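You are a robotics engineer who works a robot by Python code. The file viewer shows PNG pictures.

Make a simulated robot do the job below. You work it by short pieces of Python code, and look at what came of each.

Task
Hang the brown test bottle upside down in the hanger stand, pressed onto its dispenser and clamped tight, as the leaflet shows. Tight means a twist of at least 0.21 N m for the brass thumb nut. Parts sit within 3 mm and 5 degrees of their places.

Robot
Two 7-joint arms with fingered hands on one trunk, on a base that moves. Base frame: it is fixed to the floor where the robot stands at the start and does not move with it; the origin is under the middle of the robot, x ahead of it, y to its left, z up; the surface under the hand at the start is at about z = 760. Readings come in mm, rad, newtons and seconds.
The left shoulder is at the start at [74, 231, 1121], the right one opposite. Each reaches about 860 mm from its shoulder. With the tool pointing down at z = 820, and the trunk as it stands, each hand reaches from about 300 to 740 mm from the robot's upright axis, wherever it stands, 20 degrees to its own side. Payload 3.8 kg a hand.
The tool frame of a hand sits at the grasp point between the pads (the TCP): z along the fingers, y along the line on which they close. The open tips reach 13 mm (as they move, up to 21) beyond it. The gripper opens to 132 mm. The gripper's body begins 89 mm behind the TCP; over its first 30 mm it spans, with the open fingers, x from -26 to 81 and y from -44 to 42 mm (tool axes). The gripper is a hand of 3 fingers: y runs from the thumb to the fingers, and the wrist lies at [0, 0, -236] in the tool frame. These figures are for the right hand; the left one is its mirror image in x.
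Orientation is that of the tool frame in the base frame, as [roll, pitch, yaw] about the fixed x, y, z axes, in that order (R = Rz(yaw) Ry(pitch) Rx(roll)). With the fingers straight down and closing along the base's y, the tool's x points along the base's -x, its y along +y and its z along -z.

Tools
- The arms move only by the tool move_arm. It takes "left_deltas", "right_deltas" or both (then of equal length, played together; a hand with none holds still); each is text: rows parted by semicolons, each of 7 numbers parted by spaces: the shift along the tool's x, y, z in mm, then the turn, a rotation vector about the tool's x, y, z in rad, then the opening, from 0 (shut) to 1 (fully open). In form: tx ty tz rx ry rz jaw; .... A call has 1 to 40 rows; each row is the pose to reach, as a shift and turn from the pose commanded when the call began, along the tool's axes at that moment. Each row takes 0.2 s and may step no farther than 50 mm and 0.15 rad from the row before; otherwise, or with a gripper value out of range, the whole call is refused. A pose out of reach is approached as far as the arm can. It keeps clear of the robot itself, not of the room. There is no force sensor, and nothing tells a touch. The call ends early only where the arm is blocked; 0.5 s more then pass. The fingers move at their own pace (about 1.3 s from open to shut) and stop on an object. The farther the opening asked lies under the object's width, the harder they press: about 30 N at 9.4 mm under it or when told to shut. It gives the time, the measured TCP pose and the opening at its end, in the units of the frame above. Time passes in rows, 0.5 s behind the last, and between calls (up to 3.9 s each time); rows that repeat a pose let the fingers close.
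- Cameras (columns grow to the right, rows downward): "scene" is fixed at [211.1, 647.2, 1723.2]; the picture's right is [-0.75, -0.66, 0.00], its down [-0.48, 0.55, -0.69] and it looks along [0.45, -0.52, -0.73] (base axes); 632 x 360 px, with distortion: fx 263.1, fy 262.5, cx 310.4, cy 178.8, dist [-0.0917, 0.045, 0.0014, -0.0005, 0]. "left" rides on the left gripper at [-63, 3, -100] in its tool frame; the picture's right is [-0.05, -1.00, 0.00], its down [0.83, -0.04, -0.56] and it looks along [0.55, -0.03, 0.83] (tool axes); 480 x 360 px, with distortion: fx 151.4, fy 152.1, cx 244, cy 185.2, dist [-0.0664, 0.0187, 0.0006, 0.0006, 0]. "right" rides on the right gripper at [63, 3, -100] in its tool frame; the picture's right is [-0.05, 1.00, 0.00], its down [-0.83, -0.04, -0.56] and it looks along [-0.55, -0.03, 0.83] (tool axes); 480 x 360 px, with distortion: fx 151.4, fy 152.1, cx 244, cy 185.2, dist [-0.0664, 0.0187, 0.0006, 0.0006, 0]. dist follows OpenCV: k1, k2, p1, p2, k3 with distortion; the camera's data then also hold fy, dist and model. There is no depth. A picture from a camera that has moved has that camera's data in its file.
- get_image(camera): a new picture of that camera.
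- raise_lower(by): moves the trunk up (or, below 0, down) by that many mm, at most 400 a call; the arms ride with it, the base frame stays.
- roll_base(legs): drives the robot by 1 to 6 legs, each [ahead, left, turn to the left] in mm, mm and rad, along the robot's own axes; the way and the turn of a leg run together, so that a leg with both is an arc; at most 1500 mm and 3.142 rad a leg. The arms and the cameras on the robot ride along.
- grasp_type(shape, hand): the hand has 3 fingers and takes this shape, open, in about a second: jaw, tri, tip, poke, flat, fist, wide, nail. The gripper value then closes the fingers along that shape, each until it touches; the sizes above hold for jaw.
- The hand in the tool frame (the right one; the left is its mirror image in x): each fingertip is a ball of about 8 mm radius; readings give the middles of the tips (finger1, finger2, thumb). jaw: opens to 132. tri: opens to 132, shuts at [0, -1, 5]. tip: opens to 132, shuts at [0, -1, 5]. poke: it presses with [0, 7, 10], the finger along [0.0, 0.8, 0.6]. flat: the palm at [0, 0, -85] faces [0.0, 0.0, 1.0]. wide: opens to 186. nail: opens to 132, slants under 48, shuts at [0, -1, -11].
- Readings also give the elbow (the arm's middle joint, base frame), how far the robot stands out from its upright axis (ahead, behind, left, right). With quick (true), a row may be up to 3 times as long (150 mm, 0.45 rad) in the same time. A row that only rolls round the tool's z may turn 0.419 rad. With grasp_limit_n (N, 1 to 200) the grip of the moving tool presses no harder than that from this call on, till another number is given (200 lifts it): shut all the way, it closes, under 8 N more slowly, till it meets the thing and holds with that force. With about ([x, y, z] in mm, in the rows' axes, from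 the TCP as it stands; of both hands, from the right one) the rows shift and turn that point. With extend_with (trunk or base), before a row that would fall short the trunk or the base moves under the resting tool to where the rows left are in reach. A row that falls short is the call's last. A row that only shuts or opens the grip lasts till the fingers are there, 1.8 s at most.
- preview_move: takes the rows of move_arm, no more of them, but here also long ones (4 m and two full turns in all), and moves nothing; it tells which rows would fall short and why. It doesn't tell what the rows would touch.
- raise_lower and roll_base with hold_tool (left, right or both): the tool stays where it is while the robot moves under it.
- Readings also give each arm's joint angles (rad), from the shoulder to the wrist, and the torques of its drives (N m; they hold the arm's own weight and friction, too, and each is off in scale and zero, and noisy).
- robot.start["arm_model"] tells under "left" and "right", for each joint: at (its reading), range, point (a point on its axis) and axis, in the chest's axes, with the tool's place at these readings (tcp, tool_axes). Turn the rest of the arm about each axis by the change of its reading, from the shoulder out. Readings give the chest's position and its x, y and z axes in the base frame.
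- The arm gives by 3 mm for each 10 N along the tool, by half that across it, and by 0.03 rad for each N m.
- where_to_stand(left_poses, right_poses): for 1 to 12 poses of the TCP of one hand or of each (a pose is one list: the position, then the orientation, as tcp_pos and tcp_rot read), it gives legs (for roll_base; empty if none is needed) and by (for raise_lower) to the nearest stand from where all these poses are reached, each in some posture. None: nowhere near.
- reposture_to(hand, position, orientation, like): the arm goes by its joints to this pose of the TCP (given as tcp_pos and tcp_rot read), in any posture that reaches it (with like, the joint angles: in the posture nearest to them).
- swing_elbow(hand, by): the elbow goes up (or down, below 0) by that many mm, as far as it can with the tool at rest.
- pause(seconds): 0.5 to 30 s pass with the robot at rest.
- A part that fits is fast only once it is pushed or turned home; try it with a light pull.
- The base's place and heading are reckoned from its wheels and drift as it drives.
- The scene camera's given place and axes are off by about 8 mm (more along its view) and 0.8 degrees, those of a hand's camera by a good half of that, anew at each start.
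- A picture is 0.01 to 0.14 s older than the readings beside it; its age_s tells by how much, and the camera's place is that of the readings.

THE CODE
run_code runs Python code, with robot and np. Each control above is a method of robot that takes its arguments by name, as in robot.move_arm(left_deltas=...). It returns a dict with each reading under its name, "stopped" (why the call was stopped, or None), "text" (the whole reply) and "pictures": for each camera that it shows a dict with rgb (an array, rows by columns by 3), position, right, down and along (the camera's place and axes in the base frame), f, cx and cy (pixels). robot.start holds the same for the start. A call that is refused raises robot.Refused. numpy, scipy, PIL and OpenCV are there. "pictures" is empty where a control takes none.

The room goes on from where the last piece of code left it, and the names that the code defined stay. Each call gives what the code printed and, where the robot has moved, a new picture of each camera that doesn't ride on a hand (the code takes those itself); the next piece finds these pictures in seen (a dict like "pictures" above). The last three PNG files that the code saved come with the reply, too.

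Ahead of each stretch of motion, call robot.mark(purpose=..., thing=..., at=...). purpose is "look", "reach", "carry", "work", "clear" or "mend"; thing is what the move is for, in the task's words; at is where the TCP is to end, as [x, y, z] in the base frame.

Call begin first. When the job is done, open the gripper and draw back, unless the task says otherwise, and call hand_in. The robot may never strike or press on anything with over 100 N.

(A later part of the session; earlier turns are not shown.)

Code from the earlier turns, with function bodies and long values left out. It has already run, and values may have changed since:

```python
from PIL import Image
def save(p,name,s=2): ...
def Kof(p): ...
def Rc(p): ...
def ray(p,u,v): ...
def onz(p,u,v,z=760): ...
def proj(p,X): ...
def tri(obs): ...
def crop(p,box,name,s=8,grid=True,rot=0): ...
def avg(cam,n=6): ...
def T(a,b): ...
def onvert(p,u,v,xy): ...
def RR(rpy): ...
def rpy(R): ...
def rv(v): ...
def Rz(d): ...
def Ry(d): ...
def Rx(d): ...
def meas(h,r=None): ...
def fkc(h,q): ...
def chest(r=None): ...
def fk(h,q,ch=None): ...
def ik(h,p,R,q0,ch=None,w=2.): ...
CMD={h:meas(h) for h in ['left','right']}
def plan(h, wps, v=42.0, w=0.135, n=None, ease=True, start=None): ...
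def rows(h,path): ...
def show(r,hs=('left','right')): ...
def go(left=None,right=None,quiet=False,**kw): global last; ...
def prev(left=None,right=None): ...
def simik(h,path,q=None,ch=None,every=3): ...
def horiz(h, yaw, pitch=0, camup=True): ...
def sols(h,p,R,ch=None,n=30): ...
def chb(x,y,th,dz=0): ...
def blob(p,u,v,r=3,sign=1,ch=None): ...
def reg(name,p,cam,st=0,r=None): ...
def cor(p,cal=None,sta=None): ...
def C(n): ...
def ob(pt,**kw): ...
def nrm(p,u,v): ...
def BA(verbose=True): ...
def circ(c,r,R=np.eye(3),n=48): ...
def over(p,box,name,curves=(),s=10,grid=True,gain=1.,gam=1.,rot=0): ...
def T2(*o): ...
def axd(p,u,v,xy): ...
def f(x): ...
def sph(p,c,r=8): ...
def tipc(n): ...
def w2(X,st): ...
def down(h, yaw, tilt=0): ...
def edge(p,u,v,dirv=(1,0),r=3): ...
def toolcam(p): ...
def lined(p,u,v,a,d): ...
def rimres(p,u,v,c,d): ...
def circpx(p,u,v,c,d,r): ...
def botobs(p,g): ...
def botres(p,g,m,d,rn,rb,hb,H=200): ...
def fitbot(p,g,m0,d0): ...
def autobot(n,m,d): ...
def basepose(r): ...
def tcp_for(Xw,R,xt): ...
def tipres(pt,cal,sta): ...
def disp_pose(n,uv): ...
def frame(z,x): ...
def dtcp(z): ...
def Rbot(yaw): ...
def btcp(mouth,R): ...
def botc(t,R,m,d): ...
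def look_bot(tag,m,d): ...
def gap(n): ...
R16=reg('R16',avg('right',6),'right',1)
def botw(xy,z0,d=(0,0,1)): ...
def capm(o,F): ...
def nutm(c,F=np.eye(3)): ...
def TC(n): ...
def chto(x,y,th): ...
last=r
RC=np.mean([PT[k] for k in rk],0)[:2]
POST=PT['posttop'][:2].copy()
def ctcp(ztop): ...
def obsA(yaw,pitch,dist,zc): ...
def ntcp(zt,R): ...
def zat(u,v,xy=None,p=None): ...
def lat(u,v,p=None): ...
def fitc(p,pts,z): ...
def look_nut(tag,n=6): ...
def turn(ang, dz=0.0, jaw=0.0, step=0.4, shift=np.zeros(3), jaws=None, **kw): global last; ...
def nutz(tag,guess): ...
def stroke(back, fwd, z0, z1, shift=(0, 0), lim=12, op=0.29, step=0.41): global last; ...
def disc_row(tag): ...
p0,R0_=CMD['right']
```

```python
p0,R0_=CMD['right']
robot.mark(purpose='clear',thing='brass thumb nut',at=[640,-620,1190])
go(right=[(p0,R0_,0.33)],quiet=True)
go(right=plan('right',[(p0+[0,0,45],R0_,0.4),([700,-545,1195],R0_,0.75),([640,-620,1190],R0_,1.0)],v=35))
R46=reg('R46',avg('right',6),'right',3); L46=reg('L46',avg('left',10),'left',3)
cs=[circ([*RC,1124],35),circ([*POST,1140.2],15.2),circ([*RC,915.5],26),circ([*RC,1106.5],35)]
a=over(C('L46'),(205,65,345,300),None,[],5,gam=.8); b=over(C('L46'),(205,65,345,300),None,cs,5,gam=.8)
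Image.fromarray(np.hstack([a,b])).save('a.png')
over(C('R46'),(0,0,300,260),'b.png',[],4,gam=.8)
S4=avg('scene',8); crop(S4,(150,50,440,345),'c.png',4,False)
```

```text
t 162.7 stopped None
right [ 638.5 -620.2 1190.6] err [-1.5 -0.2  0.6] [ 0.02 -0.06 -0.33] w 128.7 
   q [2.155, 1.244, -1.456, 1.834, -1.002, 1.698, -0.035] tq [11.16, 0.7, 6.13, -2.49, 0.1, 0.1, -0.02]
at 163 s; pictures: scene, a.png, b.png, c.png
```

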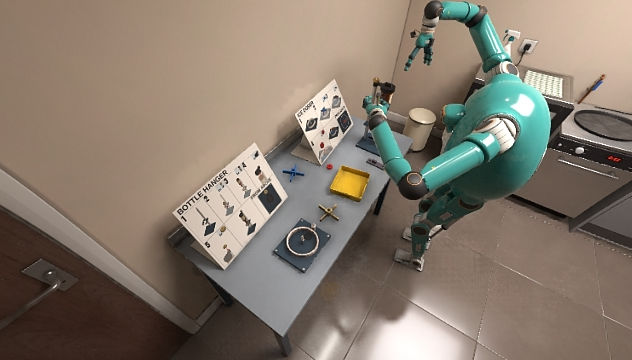

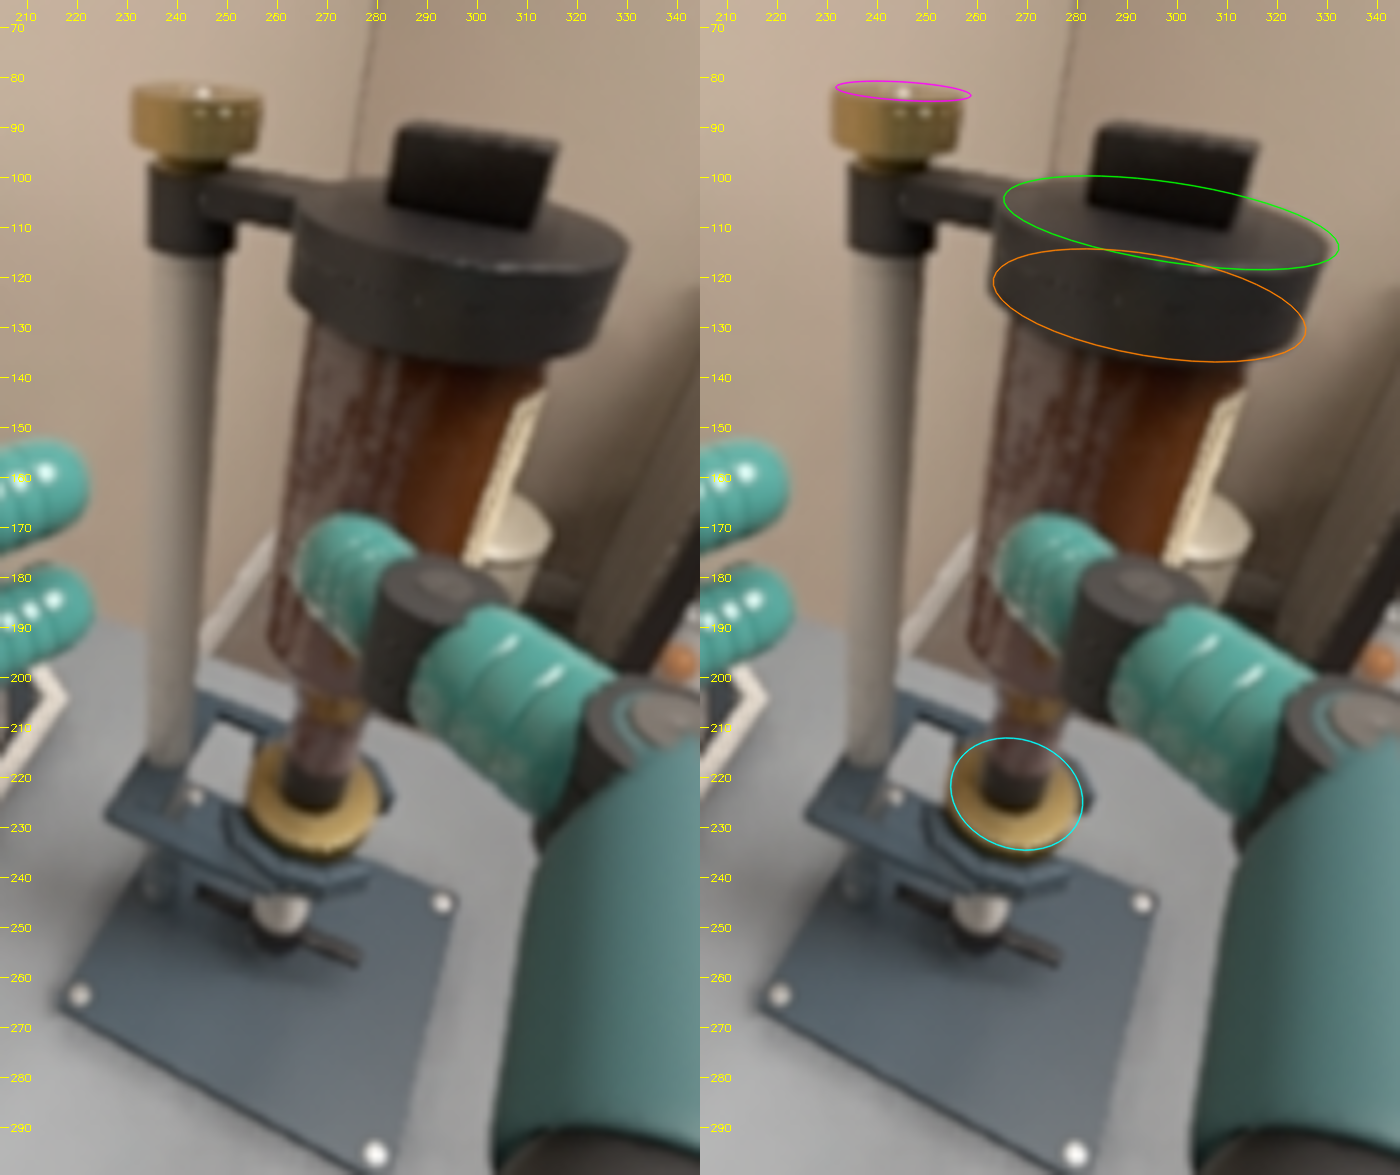

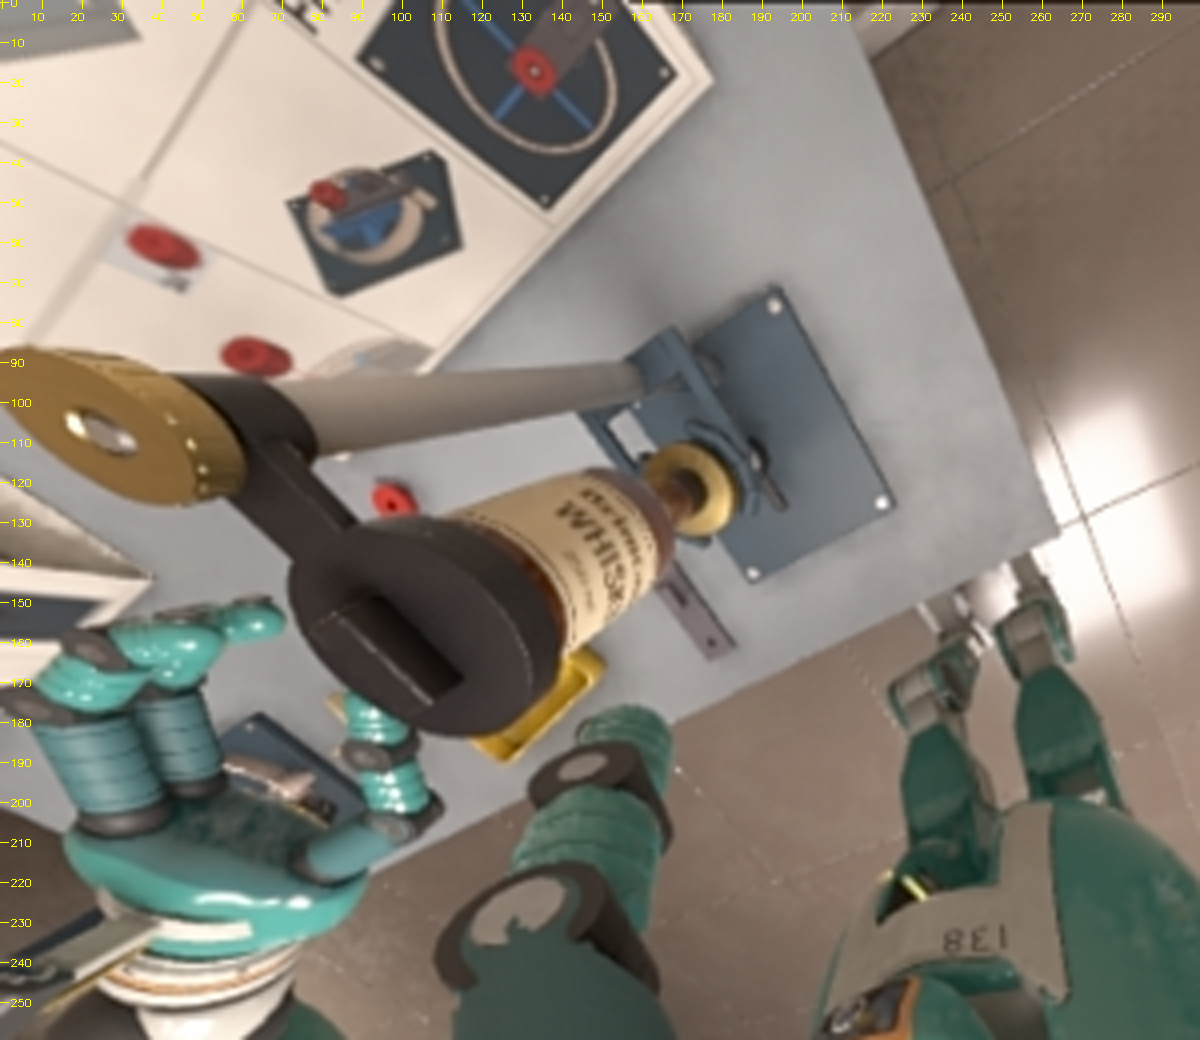

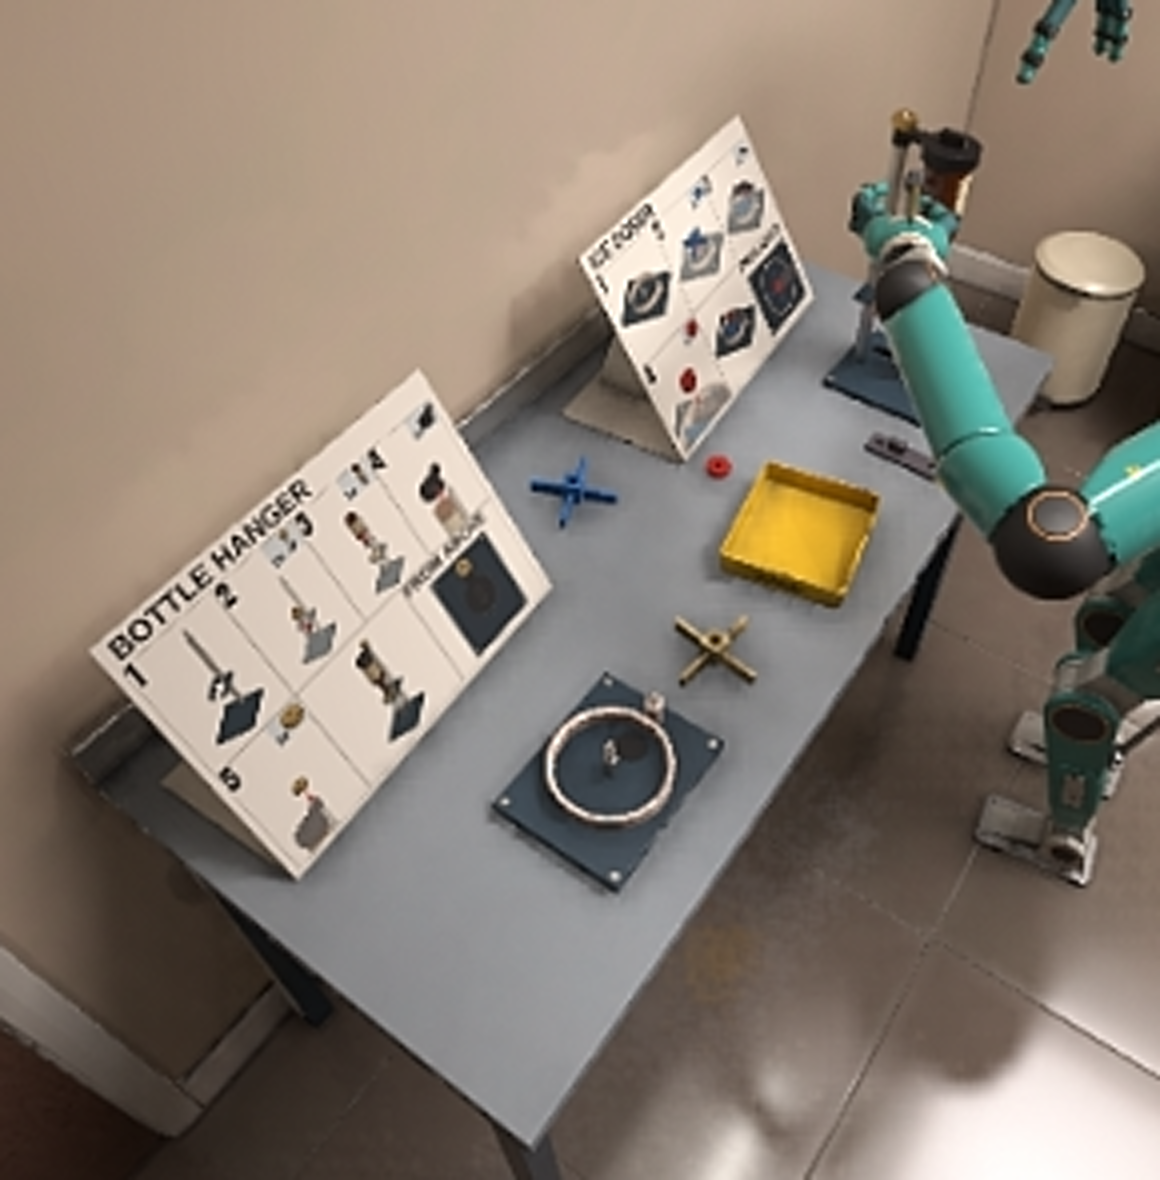

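```python
pl_=C('L46'); a=onz(pl_,244.3,242.3,799); b=onz(pl_,276.3,256.8,799)
s1=onz(pl_,*blob(L46,220.7,263.5,3),773); s2=onz(pl_,*blob(L46,279.8,295.3,4),773)
print('lever',a,b,np.degrees(np.arctan2(*(a-b)[1::-1])),'stand',np.degrees(np.arctan2(*(s1-s2)[1::-1])))
p9=C('R16'); a=onz(p9,232.5,159,799); b=onz(p9,263.3,136.8,799); s1=onz(p9,*blob(R16,198.7,141.7,3),773); s2=onz(p9,*blob(R16,254,89.7,4),773)
print('earlier: lever',np.degrees(np.arctan2(*(a-b)[1::-1])),'stand',np.degrees(np.arctan2(*(s1-s2)[1::-1])))
p,Rq=CMD['left']; tgt=p+[-35,135,0]
pl=plan('left',[(p+[-22,55,0],Rq,0.45),(tgt,Rq,1.0)],v=35); prev(left=pl)
robot.mark(purpose='clear',thing='hanger stand',at=tgt.round().tolist())
go(left=pl)
L47=reg('L47',avg('left',6),'left',3); over(C('L47'),(180,50,400,280),'a.png',[],5,gam=.8)
```

```text
lever [ 732.05 -447.43  799.  ] [ 647.17 -458.78  799.  ] 7.616868646951477 stand 6.7698648685586305
earlier: lever 8.544708453506301 stand 6.881230452577064
every row is in reach
left fingertips at the last pose, as now bent (base frame): [[681.0, -214.0, 1099.0], [678.0, -211.0, 1075.0], [636.0, -238.0, 1087.0]]
t 164.5 stopped None
left [ 655.5 -218.9 1087.2] err [-0.69  2.45 -1.44] [ 0.25  0.05 -0.1 ] w 119.1 
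   q [0.463, 1.211, -0.232, 1.838, 2.457, -0.791, 0.396] tq [9.93, 11.71, 5.63, 2.42, 0.64, 0.35, 0.04]
at 165 s; pictures: scene, a.png
```

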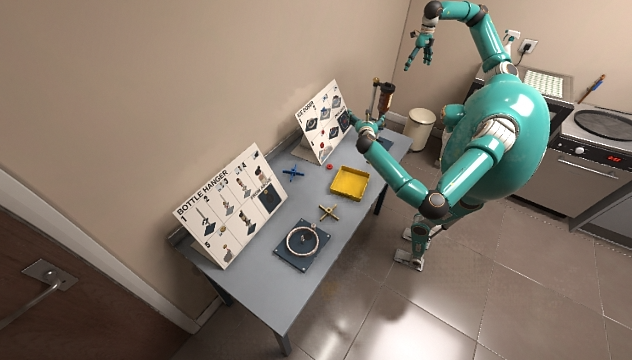

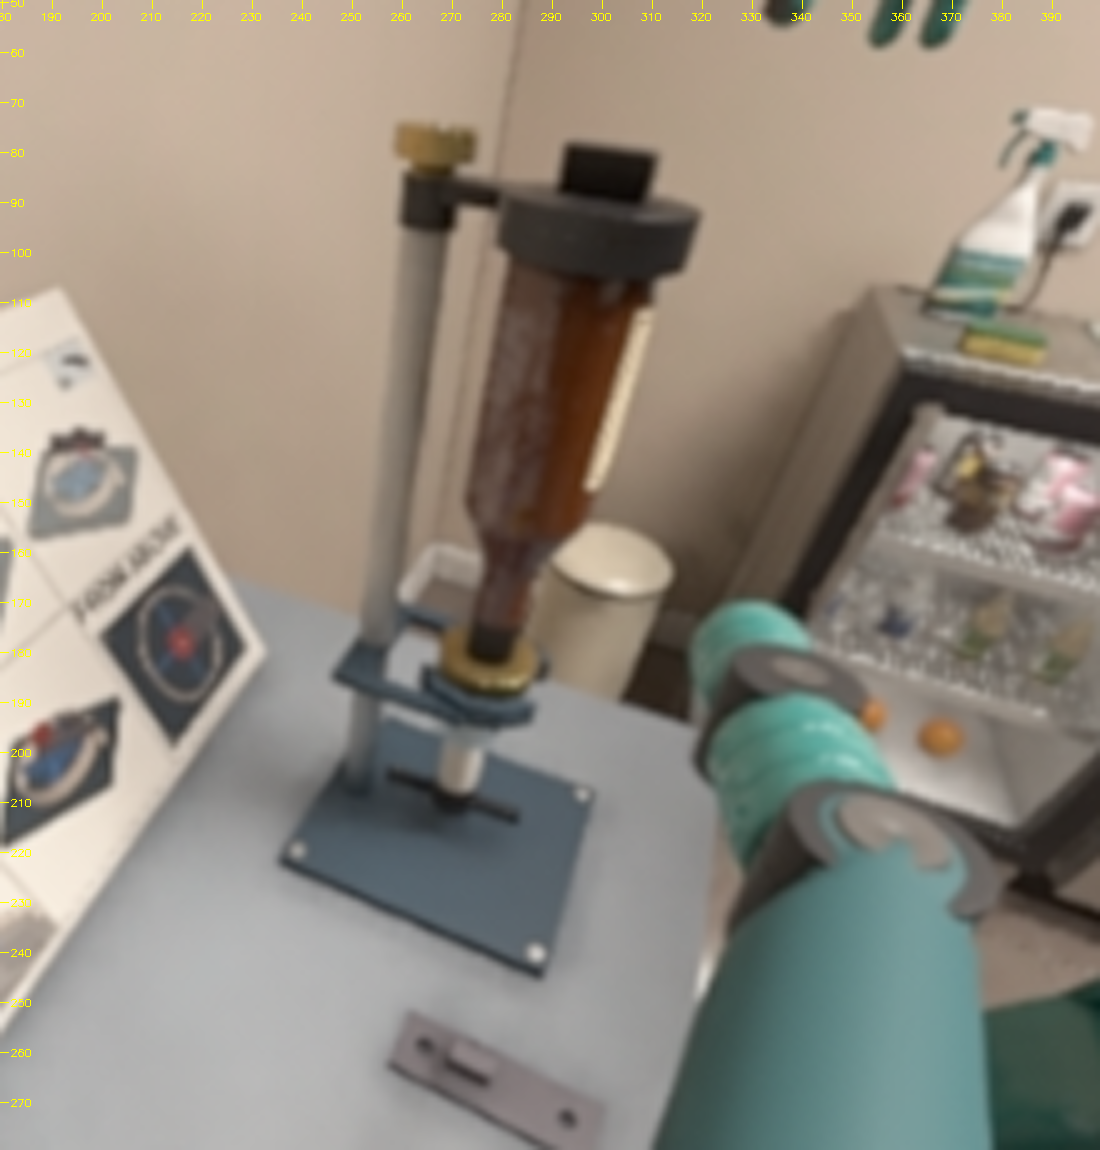

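Request:
hand_in()

```text
Handed in.
```

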